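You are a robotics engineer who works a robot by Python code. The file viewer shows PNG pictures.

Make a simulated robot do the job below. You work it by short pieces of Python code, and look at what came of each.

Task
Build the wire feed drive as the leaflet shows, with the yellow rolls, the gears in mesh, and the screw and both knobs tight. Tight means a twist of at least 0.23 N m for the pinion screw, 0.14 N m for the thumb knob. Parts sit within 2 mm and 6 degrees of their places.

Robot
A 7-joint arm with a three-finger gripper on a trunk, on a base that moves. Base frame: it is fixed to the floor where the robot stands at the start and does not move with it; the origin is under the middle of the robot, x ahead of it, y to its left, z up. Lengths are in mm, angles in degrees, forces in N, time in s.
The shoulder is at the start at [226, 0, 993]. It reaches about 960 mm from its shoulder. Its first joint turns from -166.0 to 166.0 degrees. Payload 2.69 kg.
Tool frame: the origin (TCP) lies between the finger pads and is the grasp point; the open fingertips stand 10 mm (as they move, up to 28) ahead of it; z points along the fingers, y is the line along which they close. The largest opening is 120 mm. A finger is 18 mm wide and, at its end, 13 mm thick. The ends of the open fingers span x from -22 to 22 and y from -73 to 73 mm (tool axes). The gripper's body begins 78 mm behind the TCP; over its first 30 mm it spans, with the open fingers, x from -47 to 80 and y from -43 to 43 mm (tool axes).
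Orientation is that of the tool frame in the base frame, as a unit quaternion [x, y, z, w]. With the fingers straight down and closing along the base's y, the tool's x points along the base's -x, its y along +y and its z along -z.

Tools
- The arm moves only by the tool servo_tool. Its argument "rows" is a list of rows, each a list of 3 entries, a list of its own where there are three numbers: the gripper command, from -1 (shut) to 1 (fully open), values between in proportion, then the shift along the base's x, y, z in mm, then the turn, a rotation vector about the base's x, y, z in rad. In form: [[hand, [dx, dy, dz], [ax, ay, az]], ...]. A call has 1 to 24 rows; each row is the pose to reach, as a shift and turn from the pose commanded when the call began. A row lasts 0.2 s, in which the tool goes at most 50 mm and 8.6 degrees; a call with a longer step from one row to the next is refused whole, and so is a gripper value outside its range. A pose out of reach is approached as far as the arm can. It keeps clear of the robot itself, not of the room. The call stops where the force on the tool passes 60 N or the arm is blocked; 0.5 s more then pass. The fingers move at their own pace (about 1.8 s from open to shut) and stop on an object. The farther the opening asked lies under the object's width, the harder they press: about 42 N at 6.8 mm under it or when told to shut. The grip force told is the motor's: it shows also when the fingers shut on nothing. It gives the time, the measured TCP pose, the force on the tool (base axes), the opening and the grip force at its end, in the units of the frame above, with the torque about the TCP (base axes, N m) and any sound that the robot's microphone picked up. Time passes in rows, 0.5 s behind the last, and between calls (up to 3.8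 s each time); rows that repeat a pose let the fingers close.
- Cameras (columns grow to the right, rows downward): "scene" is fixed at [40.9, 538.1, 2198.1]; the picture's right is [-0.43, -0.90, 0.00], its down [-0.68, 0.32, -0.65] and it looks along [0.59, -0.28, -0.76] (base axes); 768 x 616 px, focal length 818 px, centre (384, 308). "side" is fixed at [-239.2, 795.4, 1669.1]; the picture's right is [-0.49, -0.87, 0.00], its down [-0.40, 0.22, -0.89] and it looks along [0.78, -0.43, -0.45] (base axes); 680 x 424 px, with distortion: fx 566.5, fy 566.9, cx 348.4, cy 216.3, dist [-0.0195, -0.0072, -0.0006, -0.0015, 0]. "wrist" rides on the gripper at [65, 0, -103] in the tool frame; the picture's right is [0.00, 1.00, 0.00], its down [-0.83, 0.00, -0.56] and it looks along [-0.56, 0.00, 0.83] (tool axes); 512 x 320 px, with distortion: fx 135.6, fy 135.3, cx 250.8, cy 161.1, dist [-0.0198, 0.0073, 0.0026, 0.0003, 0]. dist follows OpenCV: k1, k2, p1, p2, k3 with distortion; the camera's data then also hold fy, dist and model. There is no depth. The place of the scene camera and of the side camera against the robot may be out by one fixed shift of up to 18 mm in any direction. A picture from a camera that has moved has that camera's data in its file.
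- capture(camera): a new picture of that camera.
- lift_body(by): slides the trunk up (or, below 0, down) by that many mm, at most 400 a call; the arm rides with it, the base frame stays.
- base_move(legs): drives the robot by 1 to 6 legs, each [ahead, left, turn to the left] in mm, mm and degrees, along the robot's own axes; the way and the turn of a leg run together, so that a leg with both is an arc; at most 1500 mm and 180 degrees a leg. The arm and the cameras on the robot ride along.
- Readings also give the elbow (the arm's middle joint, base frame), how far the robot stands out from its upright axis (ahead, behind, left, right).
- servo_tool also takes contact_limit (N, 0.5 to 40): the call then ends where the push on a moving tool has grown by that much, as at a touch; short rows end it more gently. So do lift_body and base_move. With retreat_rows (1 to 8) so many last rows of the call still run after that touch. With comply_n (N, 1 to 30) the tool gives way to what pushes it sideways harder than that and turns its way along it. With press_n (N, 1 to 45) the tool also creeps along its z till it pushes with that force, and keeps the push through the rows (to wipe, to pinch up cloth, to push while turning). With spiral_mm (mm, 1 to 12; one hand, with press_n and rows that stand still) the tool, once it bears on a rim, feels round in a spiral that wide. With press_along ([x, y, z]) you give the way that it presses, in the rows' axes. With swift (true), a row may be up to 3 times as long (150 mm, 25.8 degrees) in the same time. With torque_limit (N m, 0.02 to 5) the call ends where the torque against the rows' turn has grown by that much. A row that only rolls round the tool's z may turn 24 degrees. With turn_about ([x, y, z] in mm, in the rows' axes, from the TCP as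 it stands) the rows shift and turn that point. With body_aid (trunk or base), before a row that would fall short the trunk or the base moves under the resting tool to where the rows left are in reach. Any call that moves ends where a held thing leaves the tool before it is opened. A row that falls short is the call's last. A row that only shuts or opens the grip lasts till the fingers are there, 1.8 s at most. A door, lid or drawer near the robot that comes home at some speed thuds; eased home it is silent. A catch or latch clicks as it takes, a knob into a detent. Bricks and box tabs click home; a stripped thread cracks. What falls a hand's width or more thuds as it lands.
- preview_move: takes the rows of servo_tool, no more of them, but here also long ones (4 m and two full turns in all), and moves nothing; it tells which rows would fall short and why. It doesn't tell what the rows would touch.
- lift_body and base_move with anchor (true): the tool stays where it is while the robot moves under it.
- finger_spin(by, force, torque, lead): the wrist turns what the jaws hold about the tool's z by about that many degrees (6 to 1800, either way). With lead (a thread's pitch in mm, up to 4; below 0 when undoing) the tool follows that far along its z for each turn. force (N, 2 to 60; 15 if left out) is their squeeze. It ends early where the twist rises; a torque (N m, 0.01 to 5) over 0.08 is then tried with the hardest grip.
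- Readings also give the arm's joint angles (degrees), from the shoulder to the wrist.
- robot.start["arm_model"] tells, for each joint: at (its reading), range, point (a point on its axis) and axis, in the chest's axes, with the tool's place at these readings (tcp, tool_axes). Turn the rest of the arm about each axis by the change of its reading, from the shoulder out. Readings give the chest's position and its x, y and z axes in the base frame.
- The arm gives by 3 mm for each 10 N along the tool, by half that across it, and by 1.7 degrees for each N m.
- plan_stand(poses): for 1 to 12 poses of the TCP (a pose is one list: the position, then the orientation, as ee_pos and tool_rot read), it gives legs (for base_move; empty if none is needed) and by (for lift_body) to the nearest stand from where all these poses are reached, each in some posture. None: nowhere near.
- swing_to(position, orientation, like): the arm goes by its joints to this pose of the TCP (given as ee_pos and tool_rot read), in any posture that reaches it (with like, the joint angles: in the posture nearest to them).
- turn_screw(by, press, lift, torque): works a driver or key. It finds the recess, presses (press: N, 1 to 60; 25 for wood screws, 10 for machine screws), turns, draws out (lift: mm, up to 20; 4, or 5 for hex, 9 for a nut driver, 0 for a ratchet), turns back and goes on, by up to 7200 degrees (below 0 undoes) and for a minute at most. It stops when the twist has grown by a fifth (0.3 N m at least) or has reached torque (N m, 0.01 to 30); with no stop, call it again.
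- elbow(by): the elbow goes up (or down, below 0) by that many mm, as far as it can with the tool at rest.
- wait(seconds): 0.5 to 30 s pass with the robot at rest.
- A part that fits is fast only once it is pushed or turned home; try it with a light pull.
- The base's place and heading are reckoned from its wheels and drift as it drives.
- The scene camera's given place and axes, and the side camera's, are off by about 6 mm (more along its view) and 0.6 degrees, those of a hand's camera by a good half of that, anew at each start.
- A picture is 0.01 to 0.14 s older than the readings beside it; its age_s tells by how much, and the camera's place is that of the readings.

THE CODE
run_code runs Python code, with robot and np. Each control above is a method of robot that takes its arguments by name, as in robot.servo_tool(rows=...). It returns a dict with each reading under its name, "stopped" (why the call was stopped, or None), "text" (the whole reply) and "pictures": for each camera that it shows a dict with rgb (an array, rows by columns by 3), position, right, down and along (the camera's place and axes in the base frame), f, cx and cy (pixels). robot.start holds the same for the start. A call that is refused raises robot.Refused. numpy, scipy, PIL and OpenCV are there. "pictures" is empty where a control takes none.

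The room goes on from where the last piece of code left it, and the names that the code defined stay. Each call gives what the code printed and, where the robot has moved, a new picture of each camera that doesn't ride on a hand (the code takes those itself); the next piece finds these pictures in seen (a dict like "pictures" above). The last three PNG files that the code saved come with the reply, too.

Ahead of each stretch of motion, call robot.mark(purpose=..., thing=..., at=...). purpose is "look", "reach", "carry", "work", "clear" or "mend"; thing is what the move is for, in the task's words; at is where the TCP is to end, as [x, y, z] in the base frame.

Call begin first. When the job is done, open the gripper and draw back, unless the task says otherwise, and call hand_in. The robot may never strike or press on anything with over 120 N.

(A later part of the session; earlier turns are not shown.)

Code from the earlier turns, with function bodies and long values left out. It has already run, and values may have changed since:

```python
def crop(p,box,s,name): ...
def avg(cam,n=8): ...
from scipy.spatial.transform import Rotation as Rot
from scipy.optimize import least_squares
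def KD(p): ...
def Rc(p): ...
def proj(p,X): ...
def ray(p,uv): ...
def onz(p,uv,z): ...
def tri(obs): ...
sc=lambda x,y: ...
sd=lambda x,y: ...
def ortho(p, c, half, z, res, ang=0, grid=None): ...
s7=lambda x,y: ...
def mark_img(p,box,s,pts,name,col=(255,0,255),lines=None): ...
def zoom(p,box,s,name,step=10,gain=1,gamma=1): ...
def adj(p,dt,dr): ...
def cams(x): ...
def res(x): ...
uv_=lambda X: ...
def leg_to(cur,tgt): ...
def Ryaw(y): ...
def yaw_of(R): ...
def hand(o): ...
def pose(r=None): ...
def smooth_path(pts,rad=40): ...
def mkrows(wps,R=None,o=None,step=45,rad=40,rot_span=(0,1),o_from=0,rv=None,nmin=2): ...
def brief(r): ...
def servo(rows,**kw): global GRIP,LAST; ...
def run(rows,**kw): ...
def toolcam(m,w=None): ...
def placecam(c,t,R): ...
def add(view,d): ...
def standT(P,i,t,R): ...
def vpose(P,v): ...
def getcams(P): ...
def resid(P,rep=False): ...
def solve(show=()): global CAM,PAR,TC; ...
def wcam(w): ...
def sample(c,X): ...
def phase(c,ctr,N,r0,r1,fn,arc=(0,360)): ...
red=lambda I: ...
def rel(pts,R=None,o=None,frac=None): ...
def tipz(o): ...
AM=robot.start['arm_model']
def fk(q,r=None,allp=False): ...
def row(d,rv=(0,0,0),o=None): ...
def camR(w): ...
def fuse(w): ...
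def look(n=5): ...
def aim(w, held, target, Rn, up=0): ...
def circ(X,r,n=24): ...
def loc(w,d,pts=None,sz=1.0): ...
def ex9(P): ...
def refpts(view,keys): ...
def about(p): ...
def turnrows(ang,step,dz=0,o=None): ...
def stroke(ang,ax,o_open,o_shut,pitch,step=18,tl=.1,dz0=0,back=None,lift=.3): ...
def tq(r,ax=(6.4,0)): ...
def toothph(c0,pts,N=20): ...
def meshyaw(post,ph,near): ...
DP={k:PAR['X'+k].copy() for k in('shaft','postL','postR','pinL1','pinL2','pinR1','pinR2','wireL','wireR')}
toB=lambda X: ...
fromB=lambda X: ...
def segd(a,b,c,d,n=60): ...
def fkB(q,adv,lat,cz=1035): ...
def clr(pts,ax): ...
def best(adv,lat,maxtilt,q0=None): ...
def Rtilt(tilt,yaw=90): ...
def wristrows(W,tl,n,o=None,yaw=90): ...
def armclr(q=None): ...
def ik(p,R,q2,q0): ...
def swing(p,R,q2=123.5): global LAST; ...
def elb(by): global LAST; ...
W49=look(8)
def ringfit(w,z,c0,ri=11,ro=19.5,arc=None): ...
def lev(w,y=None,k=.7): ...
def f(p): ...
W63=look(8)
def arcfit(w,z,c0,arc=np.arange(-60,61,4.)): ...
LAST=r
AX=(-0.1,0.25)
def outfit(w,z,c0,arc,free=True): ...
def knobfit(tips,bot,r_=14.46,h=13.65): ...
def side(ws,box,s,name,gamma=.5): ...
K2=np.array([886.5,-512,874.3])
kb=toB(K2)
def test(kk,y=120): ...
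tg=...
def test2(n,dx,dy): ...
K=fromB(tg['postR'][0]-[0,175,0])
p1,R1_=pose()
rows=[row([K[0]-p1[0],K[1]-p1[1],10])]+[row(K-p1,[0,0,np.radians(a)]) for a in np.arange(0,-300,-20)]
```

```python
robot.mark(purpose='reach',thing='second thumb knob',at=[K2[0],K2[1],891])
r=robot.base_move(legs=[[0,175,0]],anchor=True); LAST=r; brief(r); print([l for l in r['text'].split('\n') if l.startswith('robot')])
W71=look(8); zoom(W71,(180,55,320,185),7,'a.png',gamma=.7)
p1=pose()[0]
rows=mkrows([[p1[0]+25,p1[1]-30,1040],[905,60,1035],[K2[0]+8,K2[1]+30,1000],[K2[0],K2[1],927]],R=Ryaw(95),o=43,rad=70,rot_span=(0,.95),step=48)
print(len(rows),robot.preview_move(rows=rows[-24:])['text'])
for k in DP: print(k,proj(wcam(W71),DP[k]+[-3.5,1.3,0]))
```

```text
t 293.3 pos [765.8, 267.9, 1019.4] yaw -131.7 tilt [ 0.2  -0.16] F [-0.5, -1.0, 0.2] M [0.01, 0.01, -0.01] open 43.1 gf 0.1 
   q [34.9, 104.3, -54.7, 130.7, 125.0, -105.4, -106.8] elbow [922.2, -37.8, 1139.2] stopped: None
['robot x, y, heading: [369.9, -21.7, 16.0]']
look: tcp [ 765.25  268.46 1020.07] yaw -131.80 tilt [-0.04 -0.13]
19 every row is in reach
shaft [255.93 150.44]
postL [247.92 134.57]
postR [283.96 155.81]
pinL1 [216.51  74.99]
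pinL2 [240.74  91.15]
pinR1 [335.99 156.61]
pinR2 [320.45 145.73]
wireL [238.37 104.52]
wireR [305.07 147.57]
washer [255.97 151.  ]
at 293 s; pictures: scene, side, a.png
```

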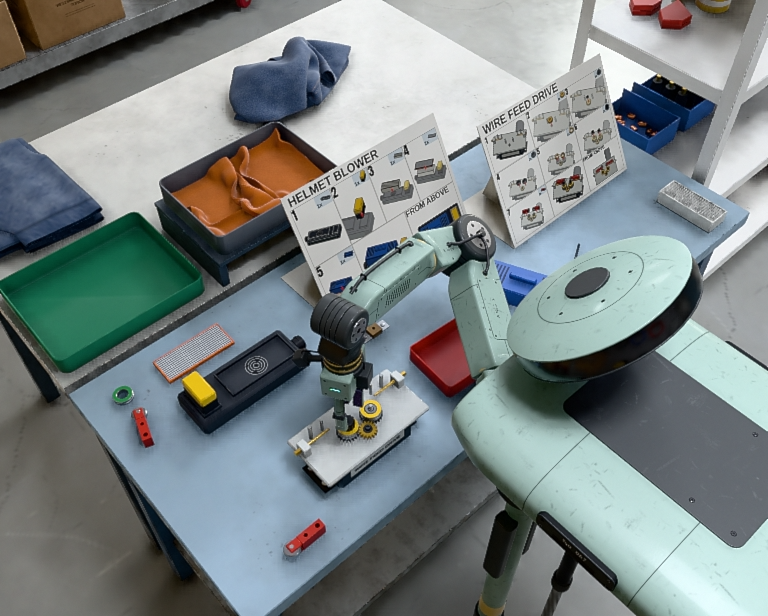

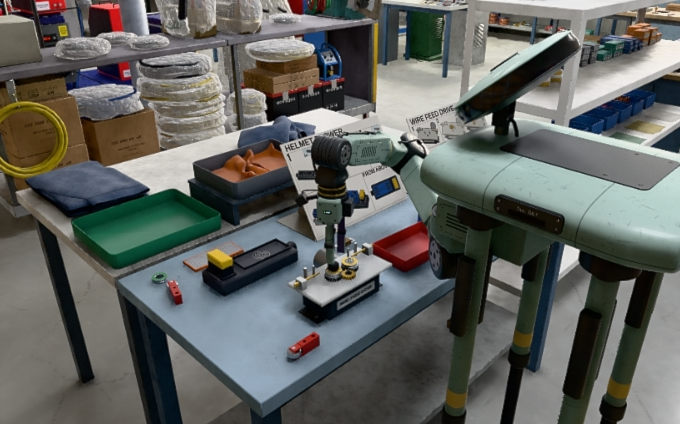

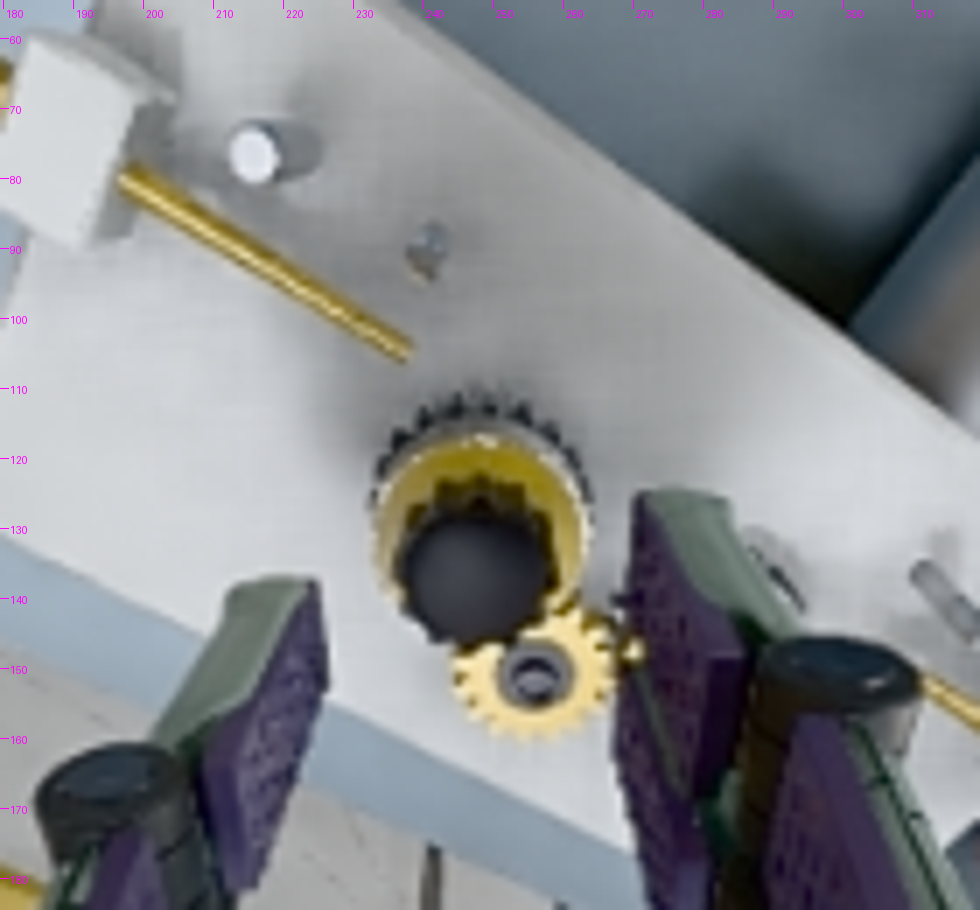

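```python
T=loc(W71,{'pinL1':(215.7,76.3),'wireL':(237.6,105.2),'washer':(255.8,151.2)},DP)
r=run(rows)
W72=look(8); zoom(W72,(205,100,290,170),12,'a.png',gamma=.55)
```

```text
loc [ 4.69 -1.15  0.37 -0.01  0.01 -0.05] res [ 0.14 -0.18  0.15  0.06 -0.36  0.2 ]
t 297.6 pos [887.0, -512.1, 926.7] yaw 94.9 tilt [0.08 0.08] F [0.6, 0.4, 0.6] M [-0.01, -0.01, 0.02] open 43.1 gf 0.1 
   q [110.6, 100.5, -84.8, 64.5, 97.4, -99.1, -123.8] elbow [590.5, -308.4, 1100.1] stopped: None
   >> joints allow a turn about the tool's z of: [290.0, -40.0]
look: tcp [ 886.61 -511.35  927.25] yaw 95.07 tilt [0.07 0.19]
at 298 s; pictures: scene, side, a.png
```

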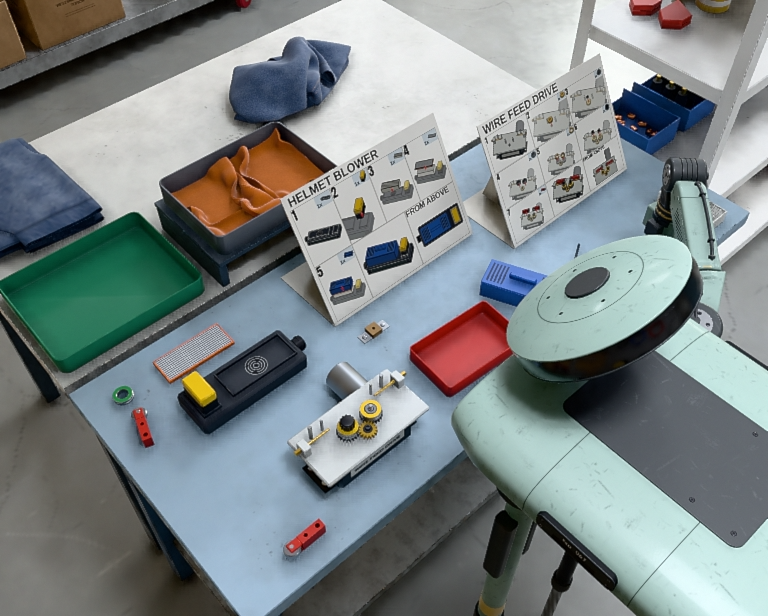

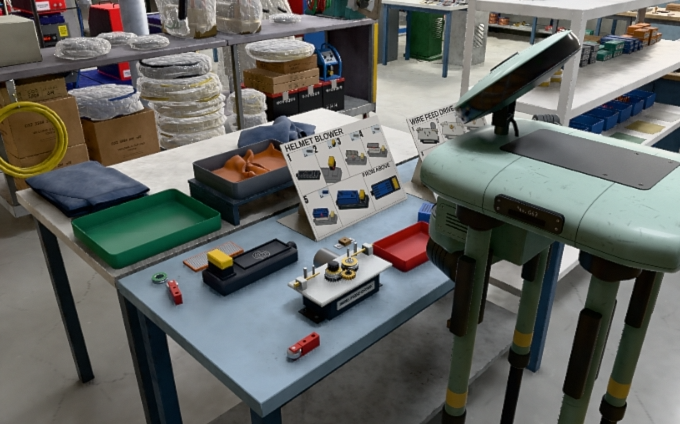

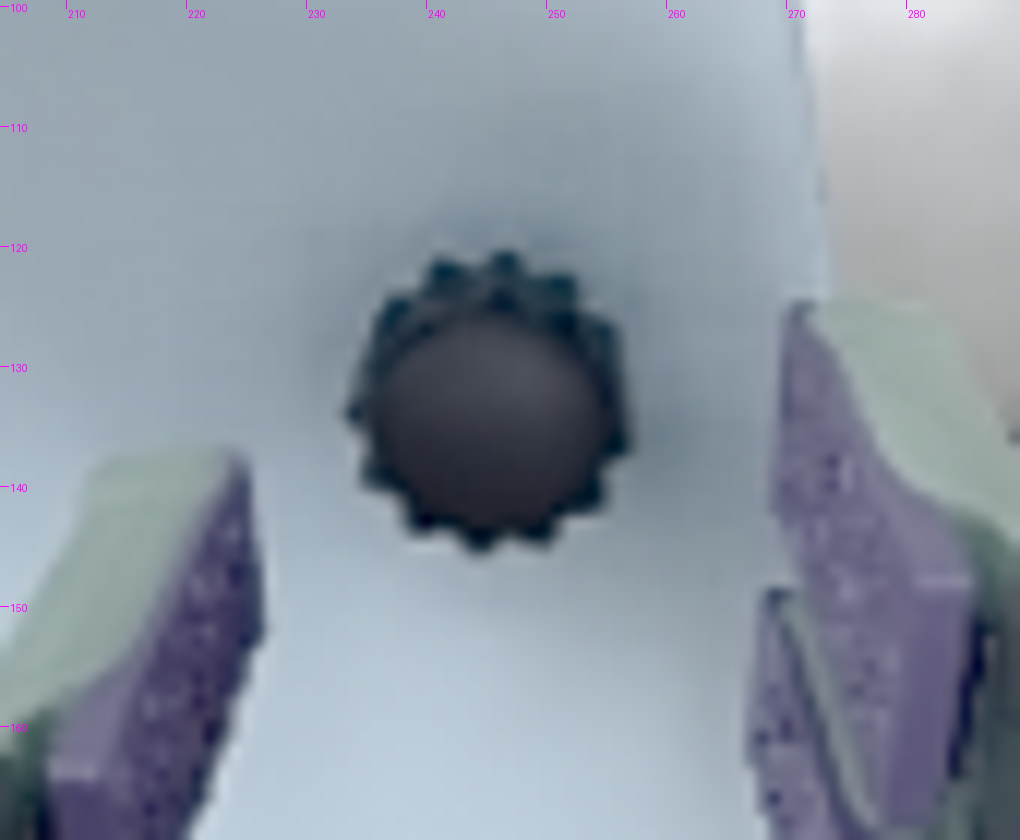

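```python
tips={180:(244.5,145.7),-90:(233.1,133.6),90:(257.4,136.3),-120:(234.7,139.8),120:(254.9,141.6),-150:(238.6,143.8),150:(250.4,145)}
bot={0:(246.6,120.2),-30:(240.7,121.1),30:(252.2,122.5),-60:(236.8,124.2),60:(255.7,126.6)}
zt=W72['tcp'][2]-860.5
s=least_squares(lambda p:np.ravel([proj(TC,np.array([p[0]+p[3]*np.cos(np.radians(a+p[4])),p[1]+p[3]*np.sin(np.radians(a+p[4])),zz]))-uv for dd,zz in ((tips,p[2]),(bot,zt)) for a,uv in dd.items()]),[0,0,53,14,0]); print(s.x,zt,s.fun.std()); KN=s.x
d,rv=aim(W72,[0,0.3,31],[KN[0],KN[1],zt],lev(W72)); print(d,np.degrees(rv))
r=servo([row([d[0],d[1],d[2]*.45],rv),row([d[0],d[1],d[2]*.85],rv,o=39),row(d,rv,o=36),row(d,rv,o=21)])
W73=look(8); side([W63,W73],(222,118,272,172),13,'a.png')
```

```text
[ 0.01 -2.78 53.09 14.32  6.2 ] 66.75187301989956 0.21713266162466013
[  3.14   0.45 -35.75] [-0.13  0.05 -0.  ]
t 299.7 pos [889.8, -512.2, 891.5] yaw 95.1 tilt [ 0.08 -0.08] F [1.1, 0.8, 0.2] M [-0.01, 0.02, 0.02] open 27.5 gf 32.0 
   q [110.9, 97.3, -85.7, 66.2, 95.0, -96.7, -122.9] elbow [590.7, -312.7, 1081.7] stopped: None
   >> joints allow a turn about the tool's z of: [290.0, -50.0]
look: tcp [ 889.19 -511.93  891.77] yaw 95.17 tilt [0.21 0.05]
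at 300 s; pictures: scene, side, a.png
```

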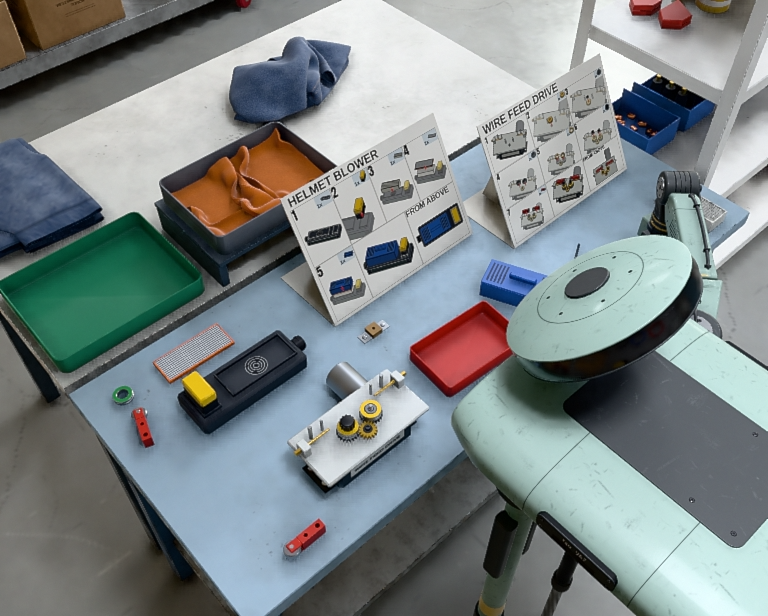

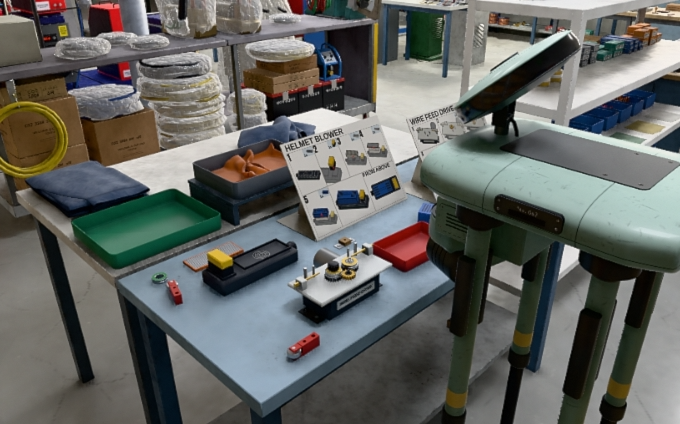

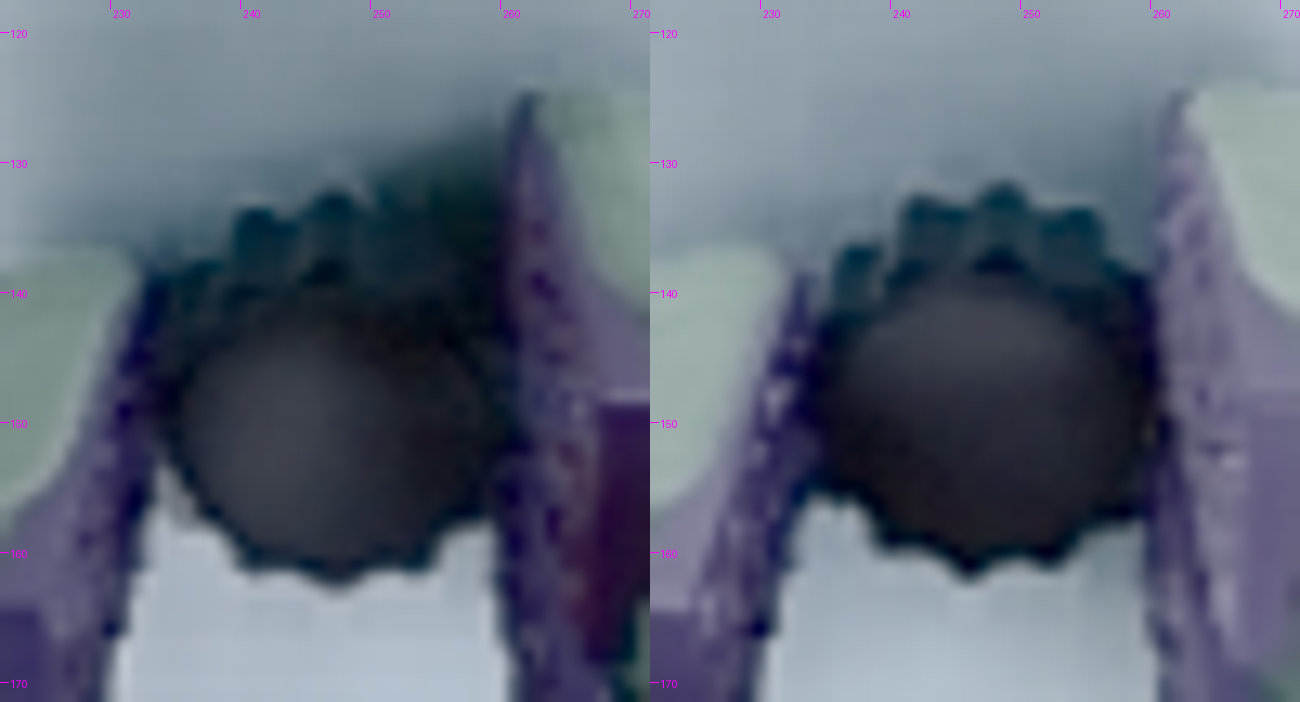

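```python
OFF=np.array([-4.0,1.2,0]); PR=DP['postR']+OFF
robot.mark(purpose='carry',thing='second thumb knob onto the right stud',at=[PR[0],PR[1],994])
p0=pose()[0]
rows=mkrows([[p0[0]+3,p0[1]+10,1000],[905,60,1030],[PR[0],PR[1],1035],[PR[0],PR[1],1005]],R=Ryaw(258),rot_span=(.12,1),rad=60,step=48)
t=robot.preview_move(rows=rows[-24:])['text']; print(len(rows),t)
assert t.startswith('every')
r=run(rows)
W74=look(8); zoom(W74,(175,55,335,205),7,'a.png',gamma=.7)
for k in DP: print(k,proj(wcam(W74),DP[k]+OFF))
```

```text
24 every row is in reach
t 305.0 pos [780.3, 215.3, 1006.0] yaw -102.1 tilt [-0.16  0.02] F [-0.4, 0.9, 0.3] M [0.04, -0.04, -0.02] open 27.5 gf 31.5 
   q [51.7, 108.7, -55.0, 136.3, 128.5, -98.1, -148.3] elbow [874.3, -127.7, 1167.5] stopped: None
   >> joints allow a turn about the tool's z of: [330.0, -30.0]
look: tcp [ 779.64  216.71 1005.67] yaw -102.07 tilt [-0.3   0.02]
shaft [221.31 122.92]
postL [220.35  93.27]
postR [249.03 141.56]
pinL1 [214.96 -23.16]
pinL2 [236.55  29.09]
pinR1 [297.02 167.  ]
pinR2 [288.74 148.9 ]
wireL [225.91  51.18]
wireR [273.1  145.37]
washer [221.05 123.37]
at 305 s; pictures: scene, side, a.png
```

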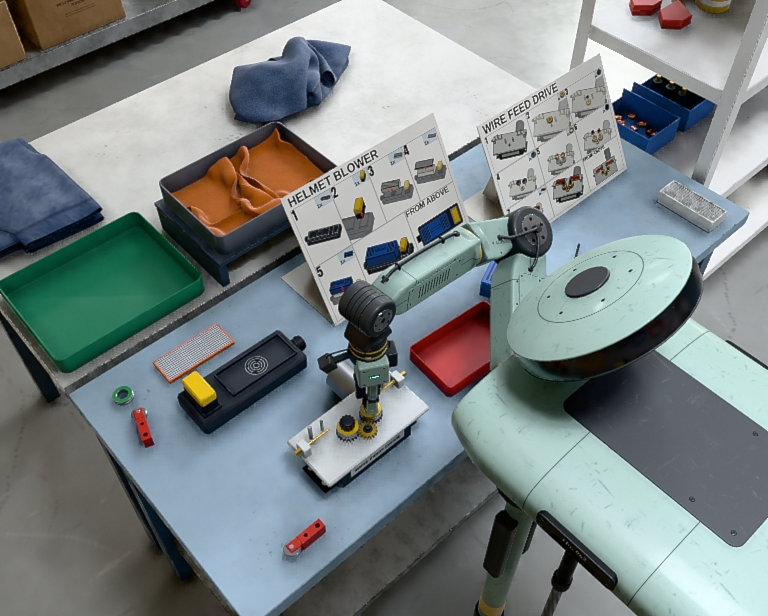

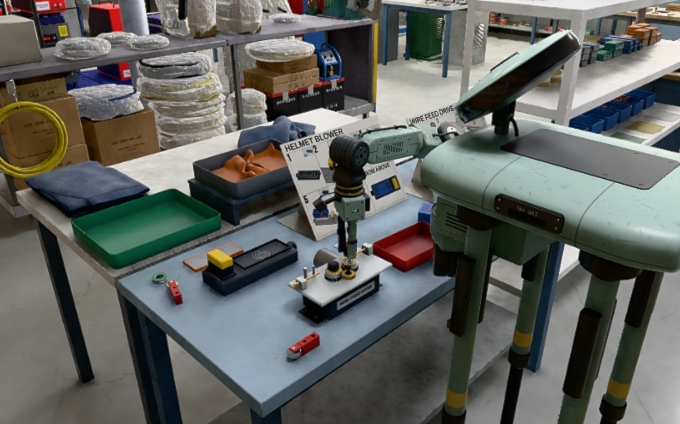

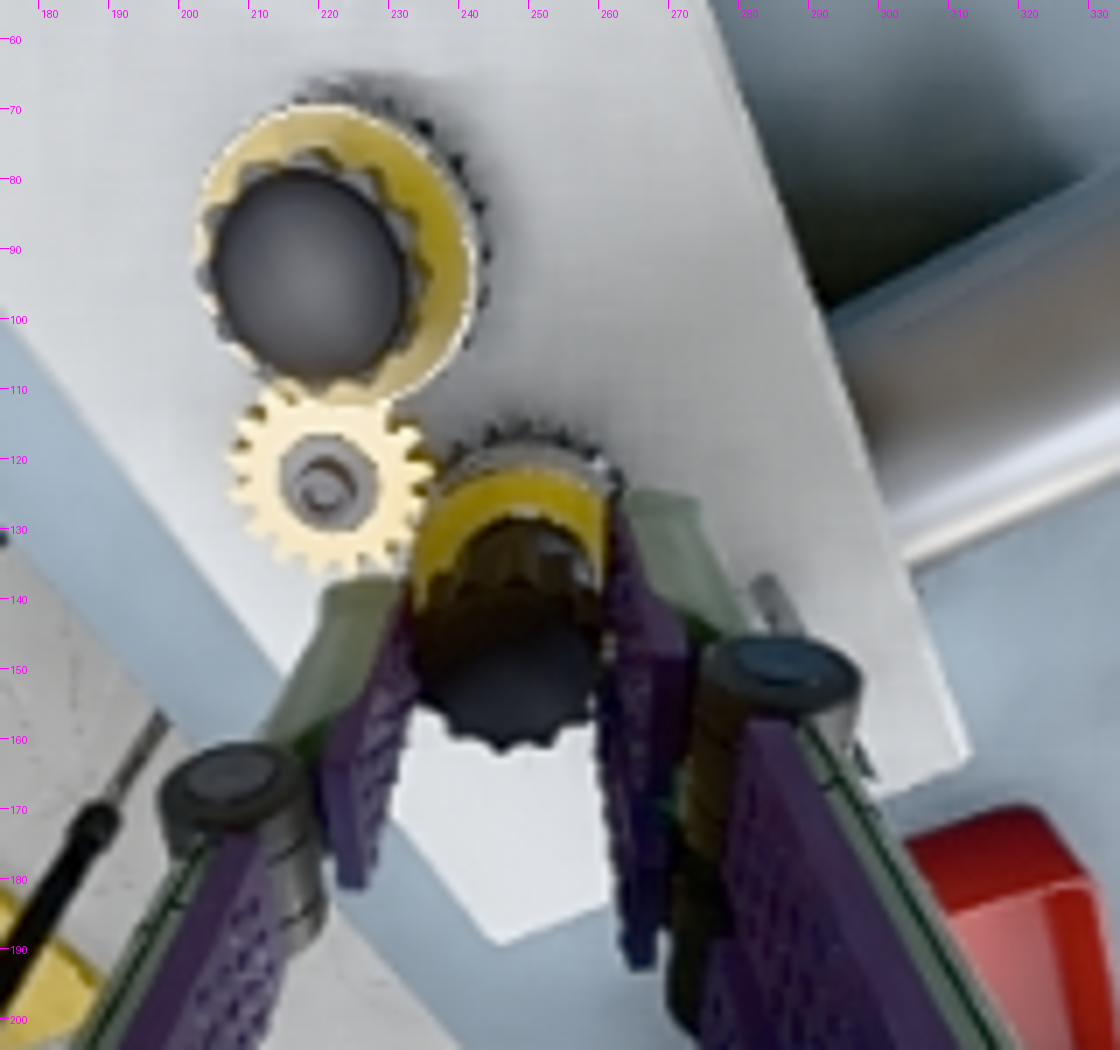

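```python
T=loc(W74,{'washer':(221.6,123.4)},DP); print(T(DP['postR']),T([*DP['postR'][:2],957.5]))
c=arcfit(W74,W74['tcp'][2]-957.8,(0,2),np.arange(-64,36,4.))
tgt=(T(DP['postR'])+c+T(DP['postR'])-T([*DP['postR'][:2],957.8]))/2; print(tgt)
HK=np.array([-0.3,0.15,31.2])
d,rv=aim(W74,HK,tgt,lev(W74)); print(d,np.degrees(rv)); assert np.hypot(*d[:2])<4
rows=[row([d[0],d[1],-z],rv) for z in (3,6,8,9.5,11,12.5,14,15.5,17)]
r=servo(rows,contact_limit=4)
W75=look(8); zoom(W75,(195,60,295,185),8,'a.png',gamma=.6)
arcfit(W75,W75['tcp'][2]-957.5,(0,0),np.arange(-50,40,4.))
```

```text
loc [ 3.31 -1.04 -0.07 -0.   -0.   -0.  ] res [ 0.03 -0.  ]
[-1.76  2.48 38.88] [-1.76  2.52 48.09]
arc [-0.99  2.32] z 47.9 rms 0.27
[-1.38  2.38 38.92]
[ 1.8  -1.51 -7.73] [-0.02 -0.21 -0.  ]
t 306.9 pos [781.6, 214.2, 993.3] yaw -102.2 tilt [-0.18 -0.14] F [-0.8, 1.0, -0.8] M [0.01, 0.0, 0.01] open 27.5 gf 32.3 
   q [52.3, 108.2, -56.4, 137.5, 127.3, -97.3, -148.4] elbow [875.9, -128.7, 1161.6] stopped: stopped in row 7: the force on the tool changed by as much as was asked; the commanded pose now lies on the row's line, as far along as the tool got
   >> joints allow a turn about the tool's z of: [330.0, -30.0]
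   >> stopped in row 7: the force on the tool changed by as much as was asked; the commanded pose now lies on the row's line, as far along as the tool got
look: tcp [780.88 213.86 993.16] yaw -102.18 tilt [-0.13 -0.26]
arc [1.39 0.17] z 35.7 rms 0.32
at 307 s; pictures: scene, side, a.png
```

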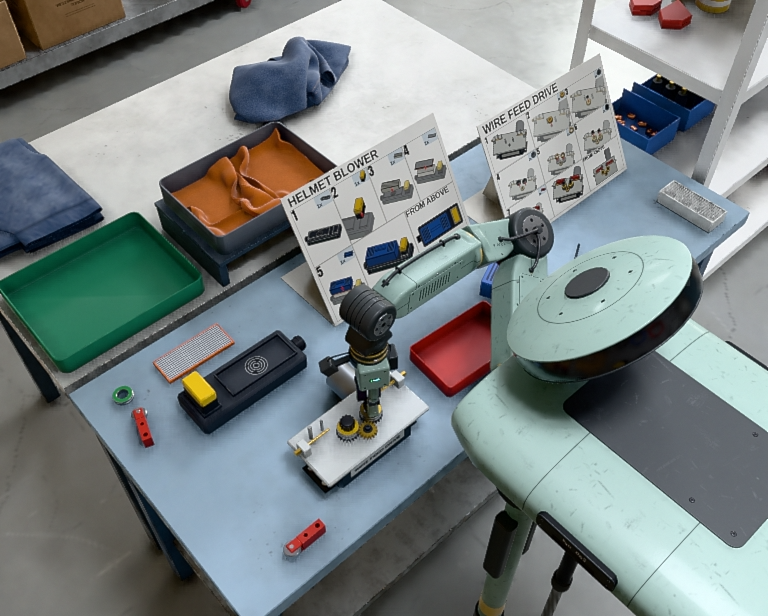

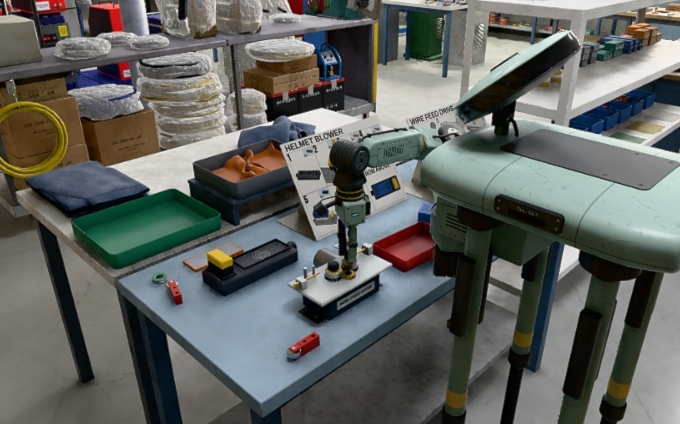

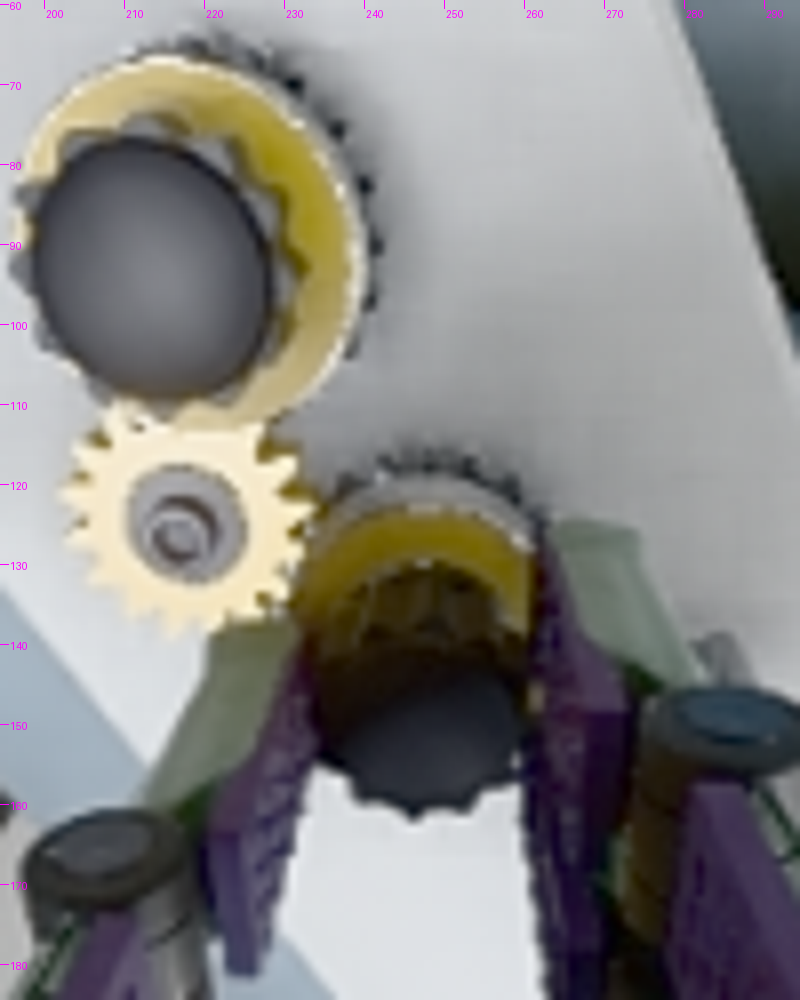

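```python
T=loc(W75,{'washer':(217.8,124.8)},DP); st=T(DP['postR']); print(st)
e=W75['R'].apply([np.clip((st[0]+1.39)/2+0.3,0,1)*.8,0,0]); print(e)
p0=pose()[0]
robot.mark(purpose='work',thing='screw down the second thumb knob',at=[p0[0],p0[1],990])
rows=[[g,[e[0],e[1],0],a] for g,p,a in turnrows(-306,18)]
r=servo(rows,press_n=4,turn_about=about(AX),torque_limit=.12)
W76=look(8); zoom(W76,(185,70,315,205),7,'a.png',gamma=.6)
arcfit(W76,W76['tcp'][2]-957.5,(0,0),np.arange(-50,40,4.))
if not r['stopped']: r=servo([row([0,0,1.4]),row([0,0,2.9])])
```

```text
loc [ 2.92 -0.83 -0.08 -0.   -0.   -0.  ] res [ 0.02 -0.  ]
[ 0.75  0.93 26.37]
[ 0.17  0.78 -0.  ]
t 310.7 pos [782.3, 213.0, 993.8] yaw -47.9 tilt [ 0.1  -0.05] F [-0.9, -2.8, 3.0] M [-0.14, 0.1, -0.01] open 27.5 gf 32.1 
   q [64.2, 125.0, -58.8, 137.8, 134.7, -82.1, 144.5] elbow [796.4, -145.6, 1252.6] stopped: None
   >> joints allow a turn about the tool's z of: [20.0, -340.0]
look: tcp [781.7  213.44 994.09] yaw -47.90 tilt [ 0.23 -0.13]
arc [0.37 0.54] z 36.6 rms 0.21
t 311.4 pos [782.2, 212.9, 993.8] yaw -47.9 tilt [0.26 0.01] F [-1.4, -2.8, -1.2] M [-0.13, 0.07, 0.0] open 27.5 gf 32.0 
   q [61.2, 120.9, -58.5, 137.8, 132.5, -85.6, 147.9] elbow [817.2, -147.6, 1230.5] stopped: None
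   >> joints allow a turn about the tool's z of: [20.0, -340.0]
at 311 s; pictures: scene, side, a.png
```

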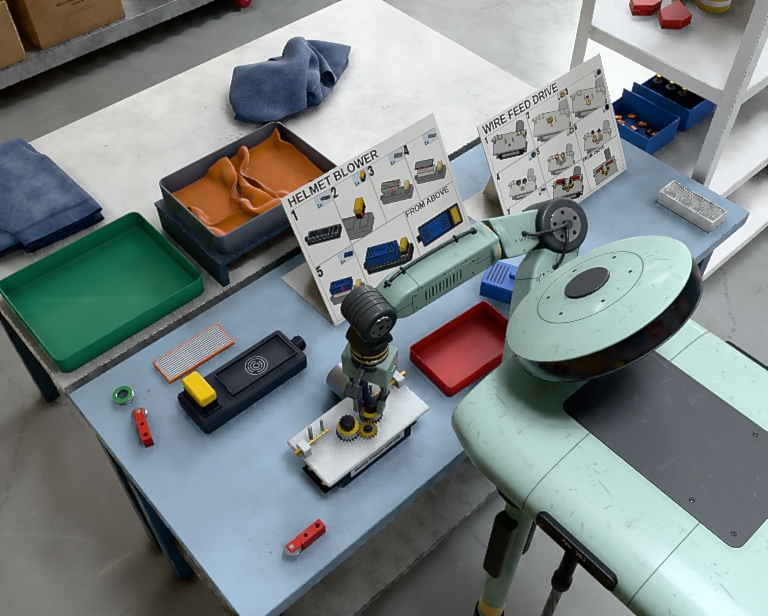

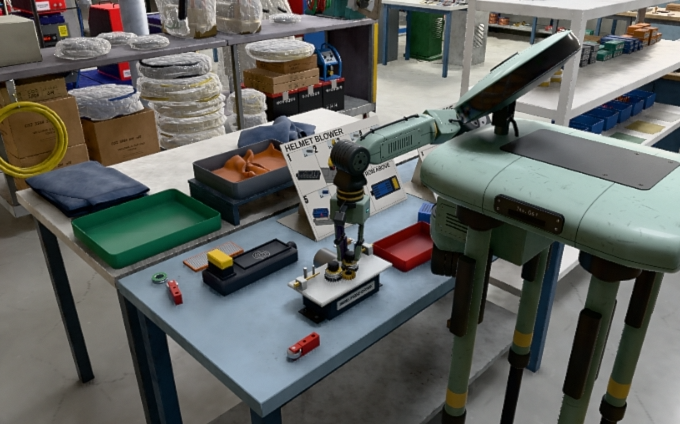

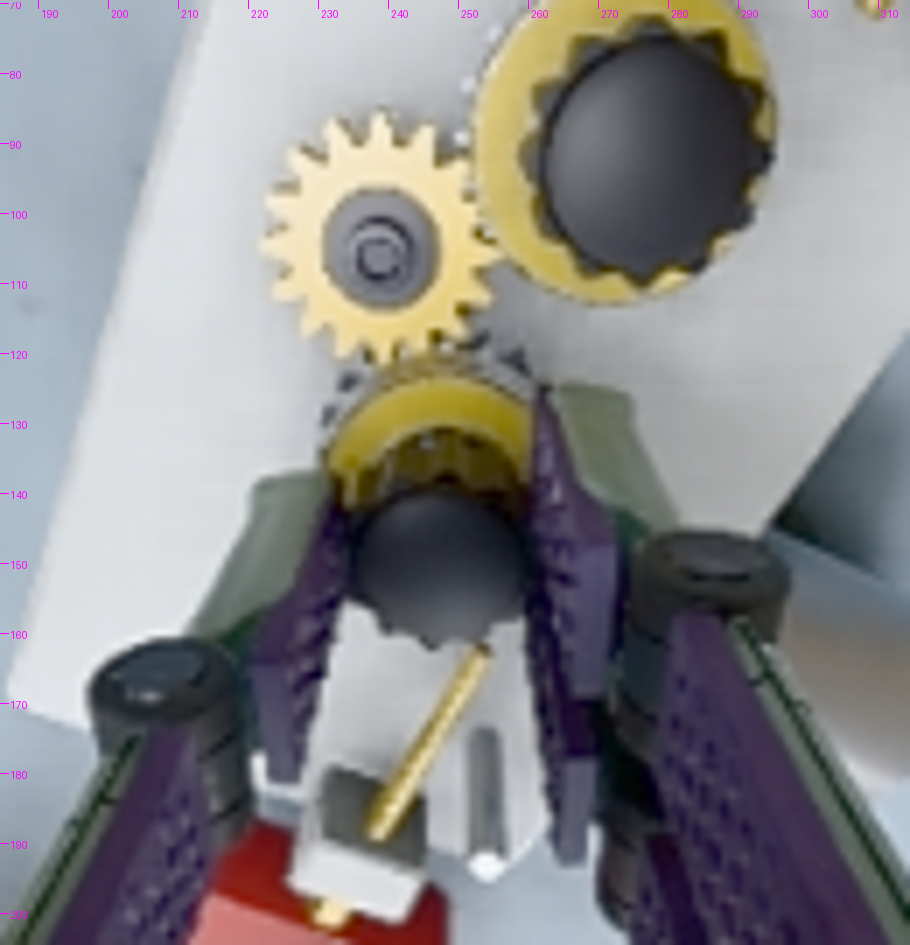

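```python
r=servo([row([-0.25,-0.5,1.1])])
```

```text
t 311.8 pos [782.3, 212.9, 993.8] yaw -47.9 tilt [0.26 0.01] F [-2.0, -2.4, -5.6] M [-0.11, 0.05, -0.02] open 27.5 gf 31.9 
   q [60.0, 119.1, -58.2, 137.8, 131.7, -87.1, 149.3] elbow [826.5, -144.9, 1223.3] stopped: None
   >> joints allow a turn about the tool's z of: [20.0, -340.0]
at 312 s; pictures: scene, side
```

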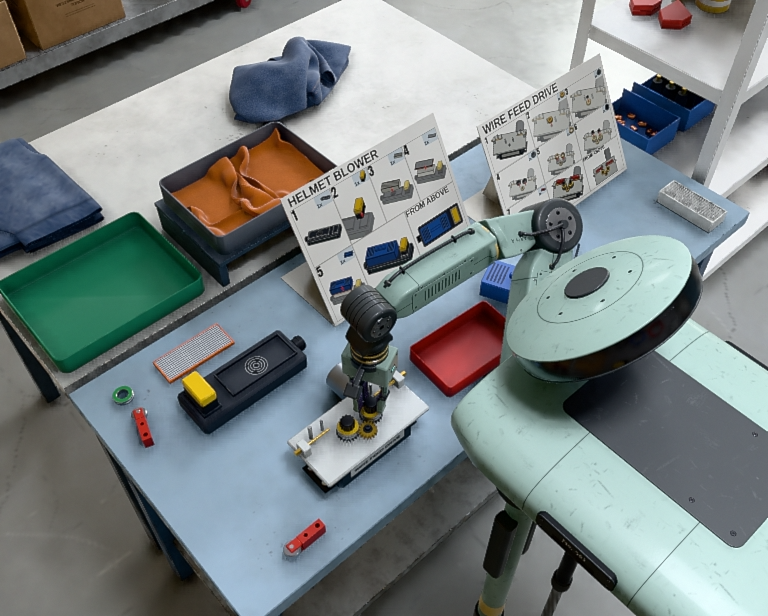

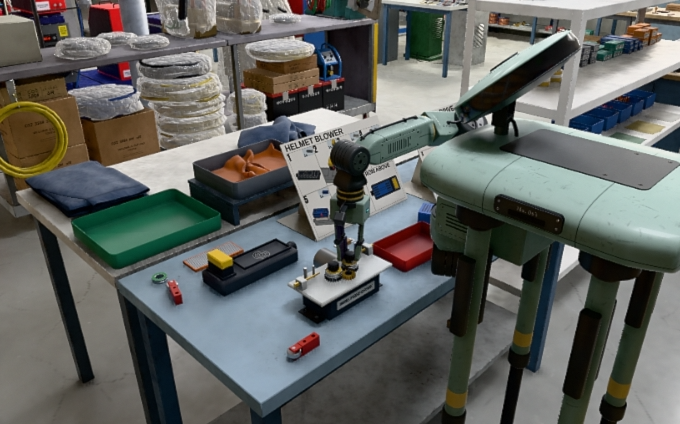

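```python
def stroke2(ang,back,sh=(0,0,0),slow=0,tl=.1,o_open=34,o_shut=22):
    rows=[row(sh,o=o_open)]+[row(sh,r_[2],o=o_open) for r_ in turnrows(back,22)]
    rows+=[row(sh,rows[-1][2],o=o_shut)]
    r=servo(rows,turn_about=about(AX),torque_limit=.35)
    if r['stopped'] or np.hypot(*r['force'][:2])>10: return r
    a=np.r_[np.linspace(0,ang-slow,int(np.ceil((ang-slow)/20))+1)[1:],ang-slow+np.linspace(0,slow,int(np.ceil(slow/8))+1)[1:]]
    return servo([row([0,0,-.9*x/360],[0,0,-np.radians(x)]) for x in a],turn_about=about(AX),torque_limit=tl)
r=stroke2(290,298,sh=(-.3,-.4,-2.5))
for i in range(2):
    if r['stopped'] or np.hypot(*r['force'][:2])>8 or abs(r['force'][2])>8: break
    r=stroke2(290,290)
W77=look(8); zoom(W77,(185,70,315,205),7,'a.png',gamma=.6)
```

```text
t 316.2 pos [782.0, 213.0, 993.9] yaw -110.0 tilt [ 0.04 -0.25] F [-3.7, -1.1, -0.2] M [-0.06, 0.02, -0.02] open 27.3 gf 24.5 
   q [49.1, 103.6, -55.3, 137.7, 125.4, -101.6, -137.3] elbow [890.7, -120.3, 1139.3] stopped: None
   >> joints allow a turn about the tool's z of: [320.0, -40.0]
t 319.7 pos [781.6, 213.7, 991.7] yaw -40.3 tilt [0.25 0.03] F [-1.2, -0.5, 0.6] M [0.01, -0.06, 0.02] open 27.3 gf 23.8 
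   q [56.6, 113.9, -57.6, 137.8, 129.3, -91.6, 145.4] elbow [849.1, -138.4, 1194.3] stopped: None
   >> joints allow a turn about the tool's z of: [30.0, -330.0]
t 324.3 pos [781.1, 213.9, 991.4] yaw -110.0 tilt [-0.03 -0.16] F [-3.4, 1.9, -0.6] M [0.0, 0.05, -0.01] open 27.3 gf 23.7 
   q [49.3, 103.7, -55.4, 137.8, 125.4, -101.4, -137.5] elbow [889.6, -119.7, 1138.1] stopped: None
   >> joints allow a turn about the tool's z of: [320.0, -40.0]
t 328.2 pos [782.1, 213.9, 991.1] yaw -40.2 tilt [0.04 0.11] F [-0.8, -0.7, 0.1] M [0.0, 0.0, -0.04] open 27.3 gf 24.4 
   q [56.4, 113.4, -57.7, 138.1, 128.9, -91.7, 145.6] elbow [850.5, -139.7, 1190.3] stopped: None
   >> joints allow a turn about the tool's z of: [30.0, -330.0]
t 333.0 pos [781.0, 213.4, 993.4] yaw -110.4 tilt [ 0.13 -0.19] F [-2.4, 1.0, 0.2] M [-0.02, 0.01, -0.01] open 27.5 gf 24.0 
   q [50.0, 104.9, -55.7, 137.8, 125.7, -100.3, -137.9] elbow [883.4, -121.3, 1144.7] stopped: None
   >> joints allow a turn about the tool's z of: [320.0, -40.0]
t 336.8 pos [782.0, 212.8, 991.2] yaw -40.0 tilt [0.19 0.18] F [0.3, -0.4, 0.6] M [-0.03, 0.0, -0.01] open 27.5 gf 23.8 
   q [55.0, 111.6, -57.3, 138.0, 128.2, -93.6, 146.8] elbow [857.4, -136.7, 1184.5] stopped: None
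   >> joints allow a turn about the tool's z of: [30.0, -330.0]
look: tcp [781.92 213.32 991.15] yaw -39.97 tilt [0.24 0.01]
at 337 s; pictures: scene, side, a.png
```

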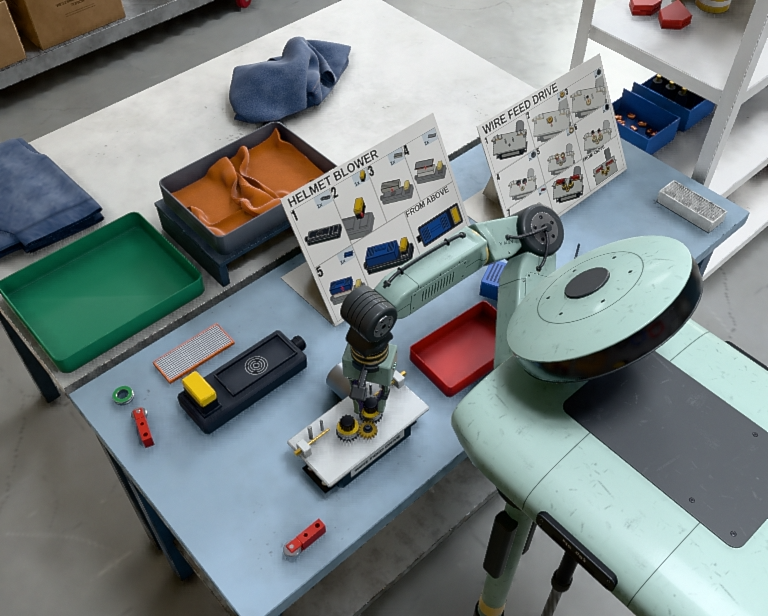

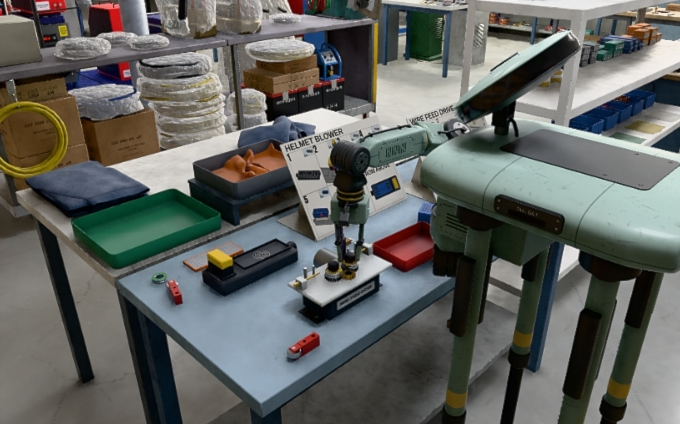

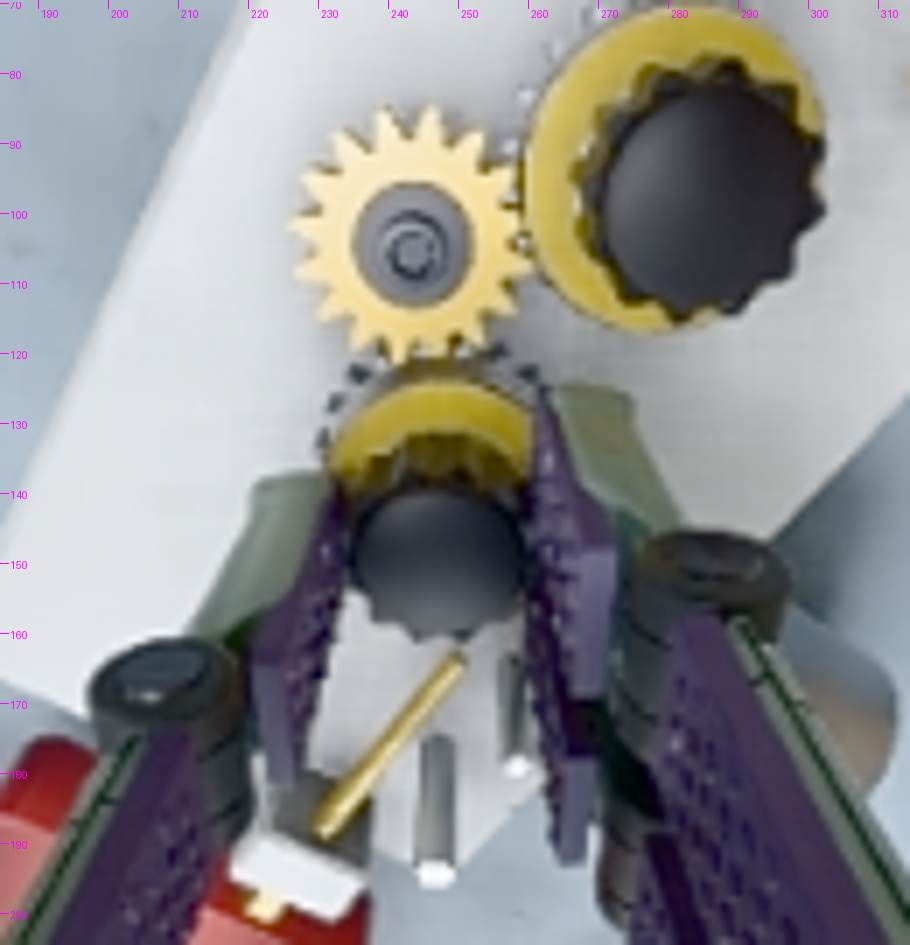

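```python
r=stroke2(296,294,sh=(-.3,0,-.3),slow=120,tl=.12)
W78=look(8); zoom(W78,(185,70,315,205),7,'a.png',gamma=.6)
```

```text
t 341.6 pos [782.5, 213.3, 991.9] yaw -106.1 tilt [ 0.32 -0.05] F [0.3, 0.8, -0.3] M [0.02, -0.03, -0.02] open 27.5 gf 23.7 
   q [48.7, 102.8, -55.2, 138.1, 124.8, -102.0, -140.4] elbow [889.8, -116.4, 1133.3] stopped: None
   >> joints allow a turn about the tool's z of: [320.0, -40.0]
t 346.0 pos [783.5, 213.7, 988.6] yaw 4.6 tilt [0.33 0.47] F [-1.5, 0.0, 0.1] M [0.06, -0.02, -0.1] open 27.5 gf 24.2 
   q [55.4, 111.7, -57.5, 138.3, 127.9, -92.9, 101.9] elbow [858.8, -137.5, 1182.4] stopped: stopped in row 20: the torque grew by the amount asked; the commanded pose is now the measured one
   >> joints allow a turn about the tool's z of: [80.0, -290.0]
   >> stopped in row 20: the torque grew by the amount asked; the commanded pose is now the measured one
look: tcp [782.88 213.61 988.98] yaw 4.55 tilt [0.36 0.5 ]
at 346 s; pictures: scene, side, a.png
```

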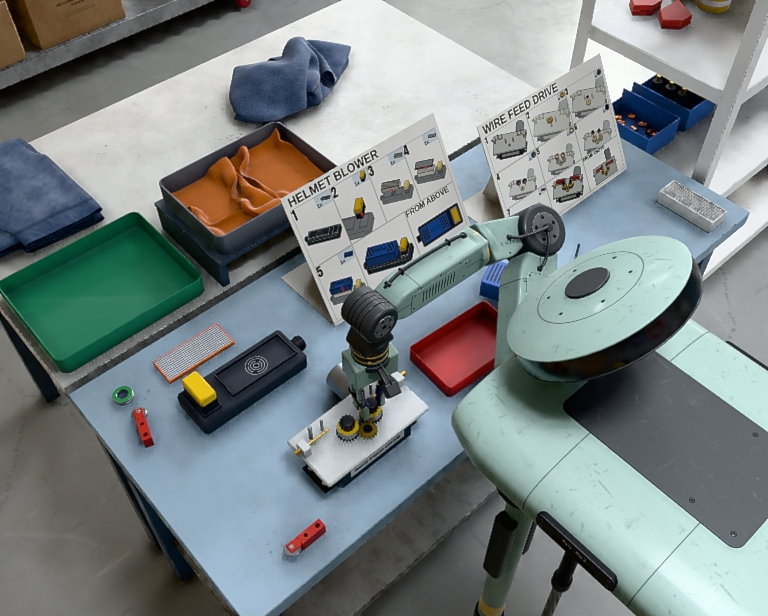

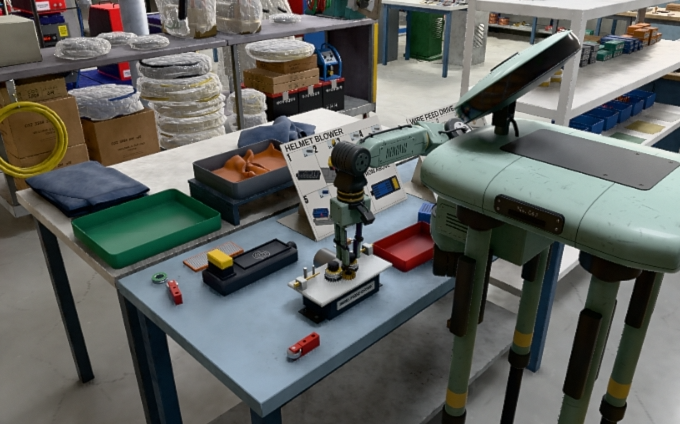

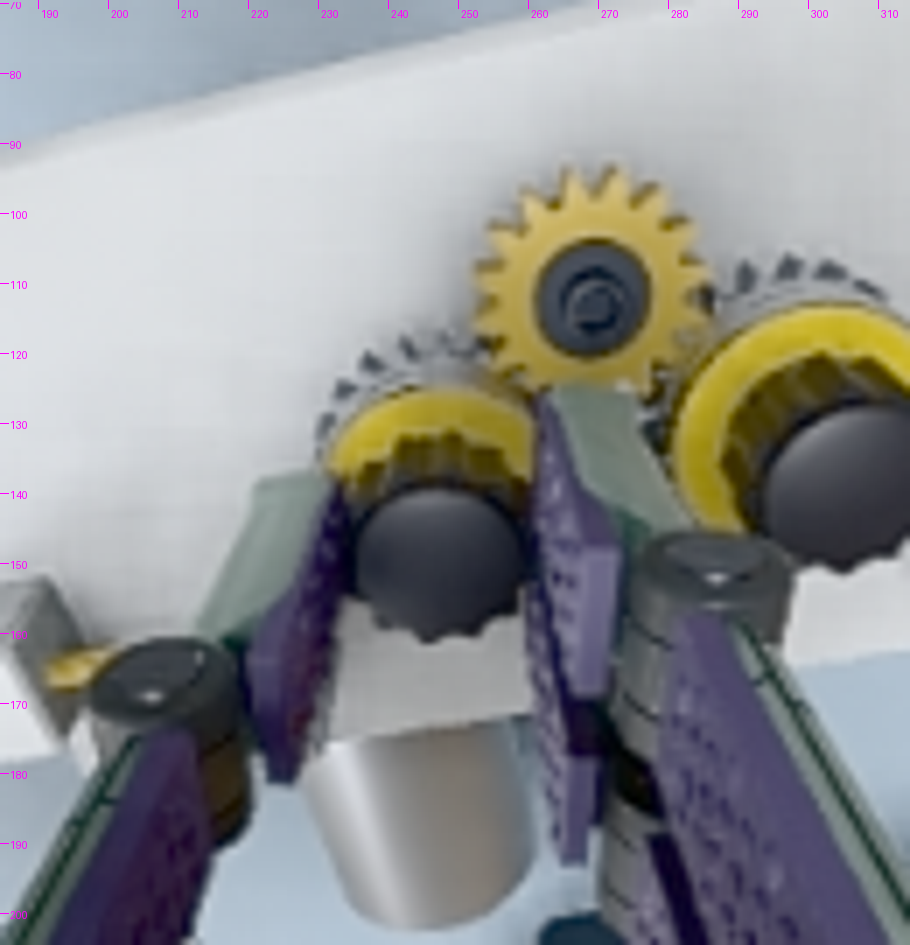

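```python
r=servo(turnrows(-13,2.6),turn_about=about(AX),torque_limit=.45)
W79=look(10)
side([W78,W79],(226,118,270,170),15,'a.png')
```

```text
t 348.1 pos [783.3, 213.6, 988.6] yaw -7.7 tilt [0.48 0.31] F [1.0, -0.6, 0.4] M [0.01, 0.03, 0.24] open 27.5 gf 24.5 
   q [55.1, 111.3, -57.4, 138.4, 127.6, -93.3, 114.6] elbow [862.7, -140.8, 1182.9] stopped: None
   >> joints allow a turn about the tool's z of: [60.0, -300.0]
look: tcp [782.23 214.3  989.23] yaw -7.62 tilt [0.36 0.26]
at 348 s; pictures: scene, side, a.png
```

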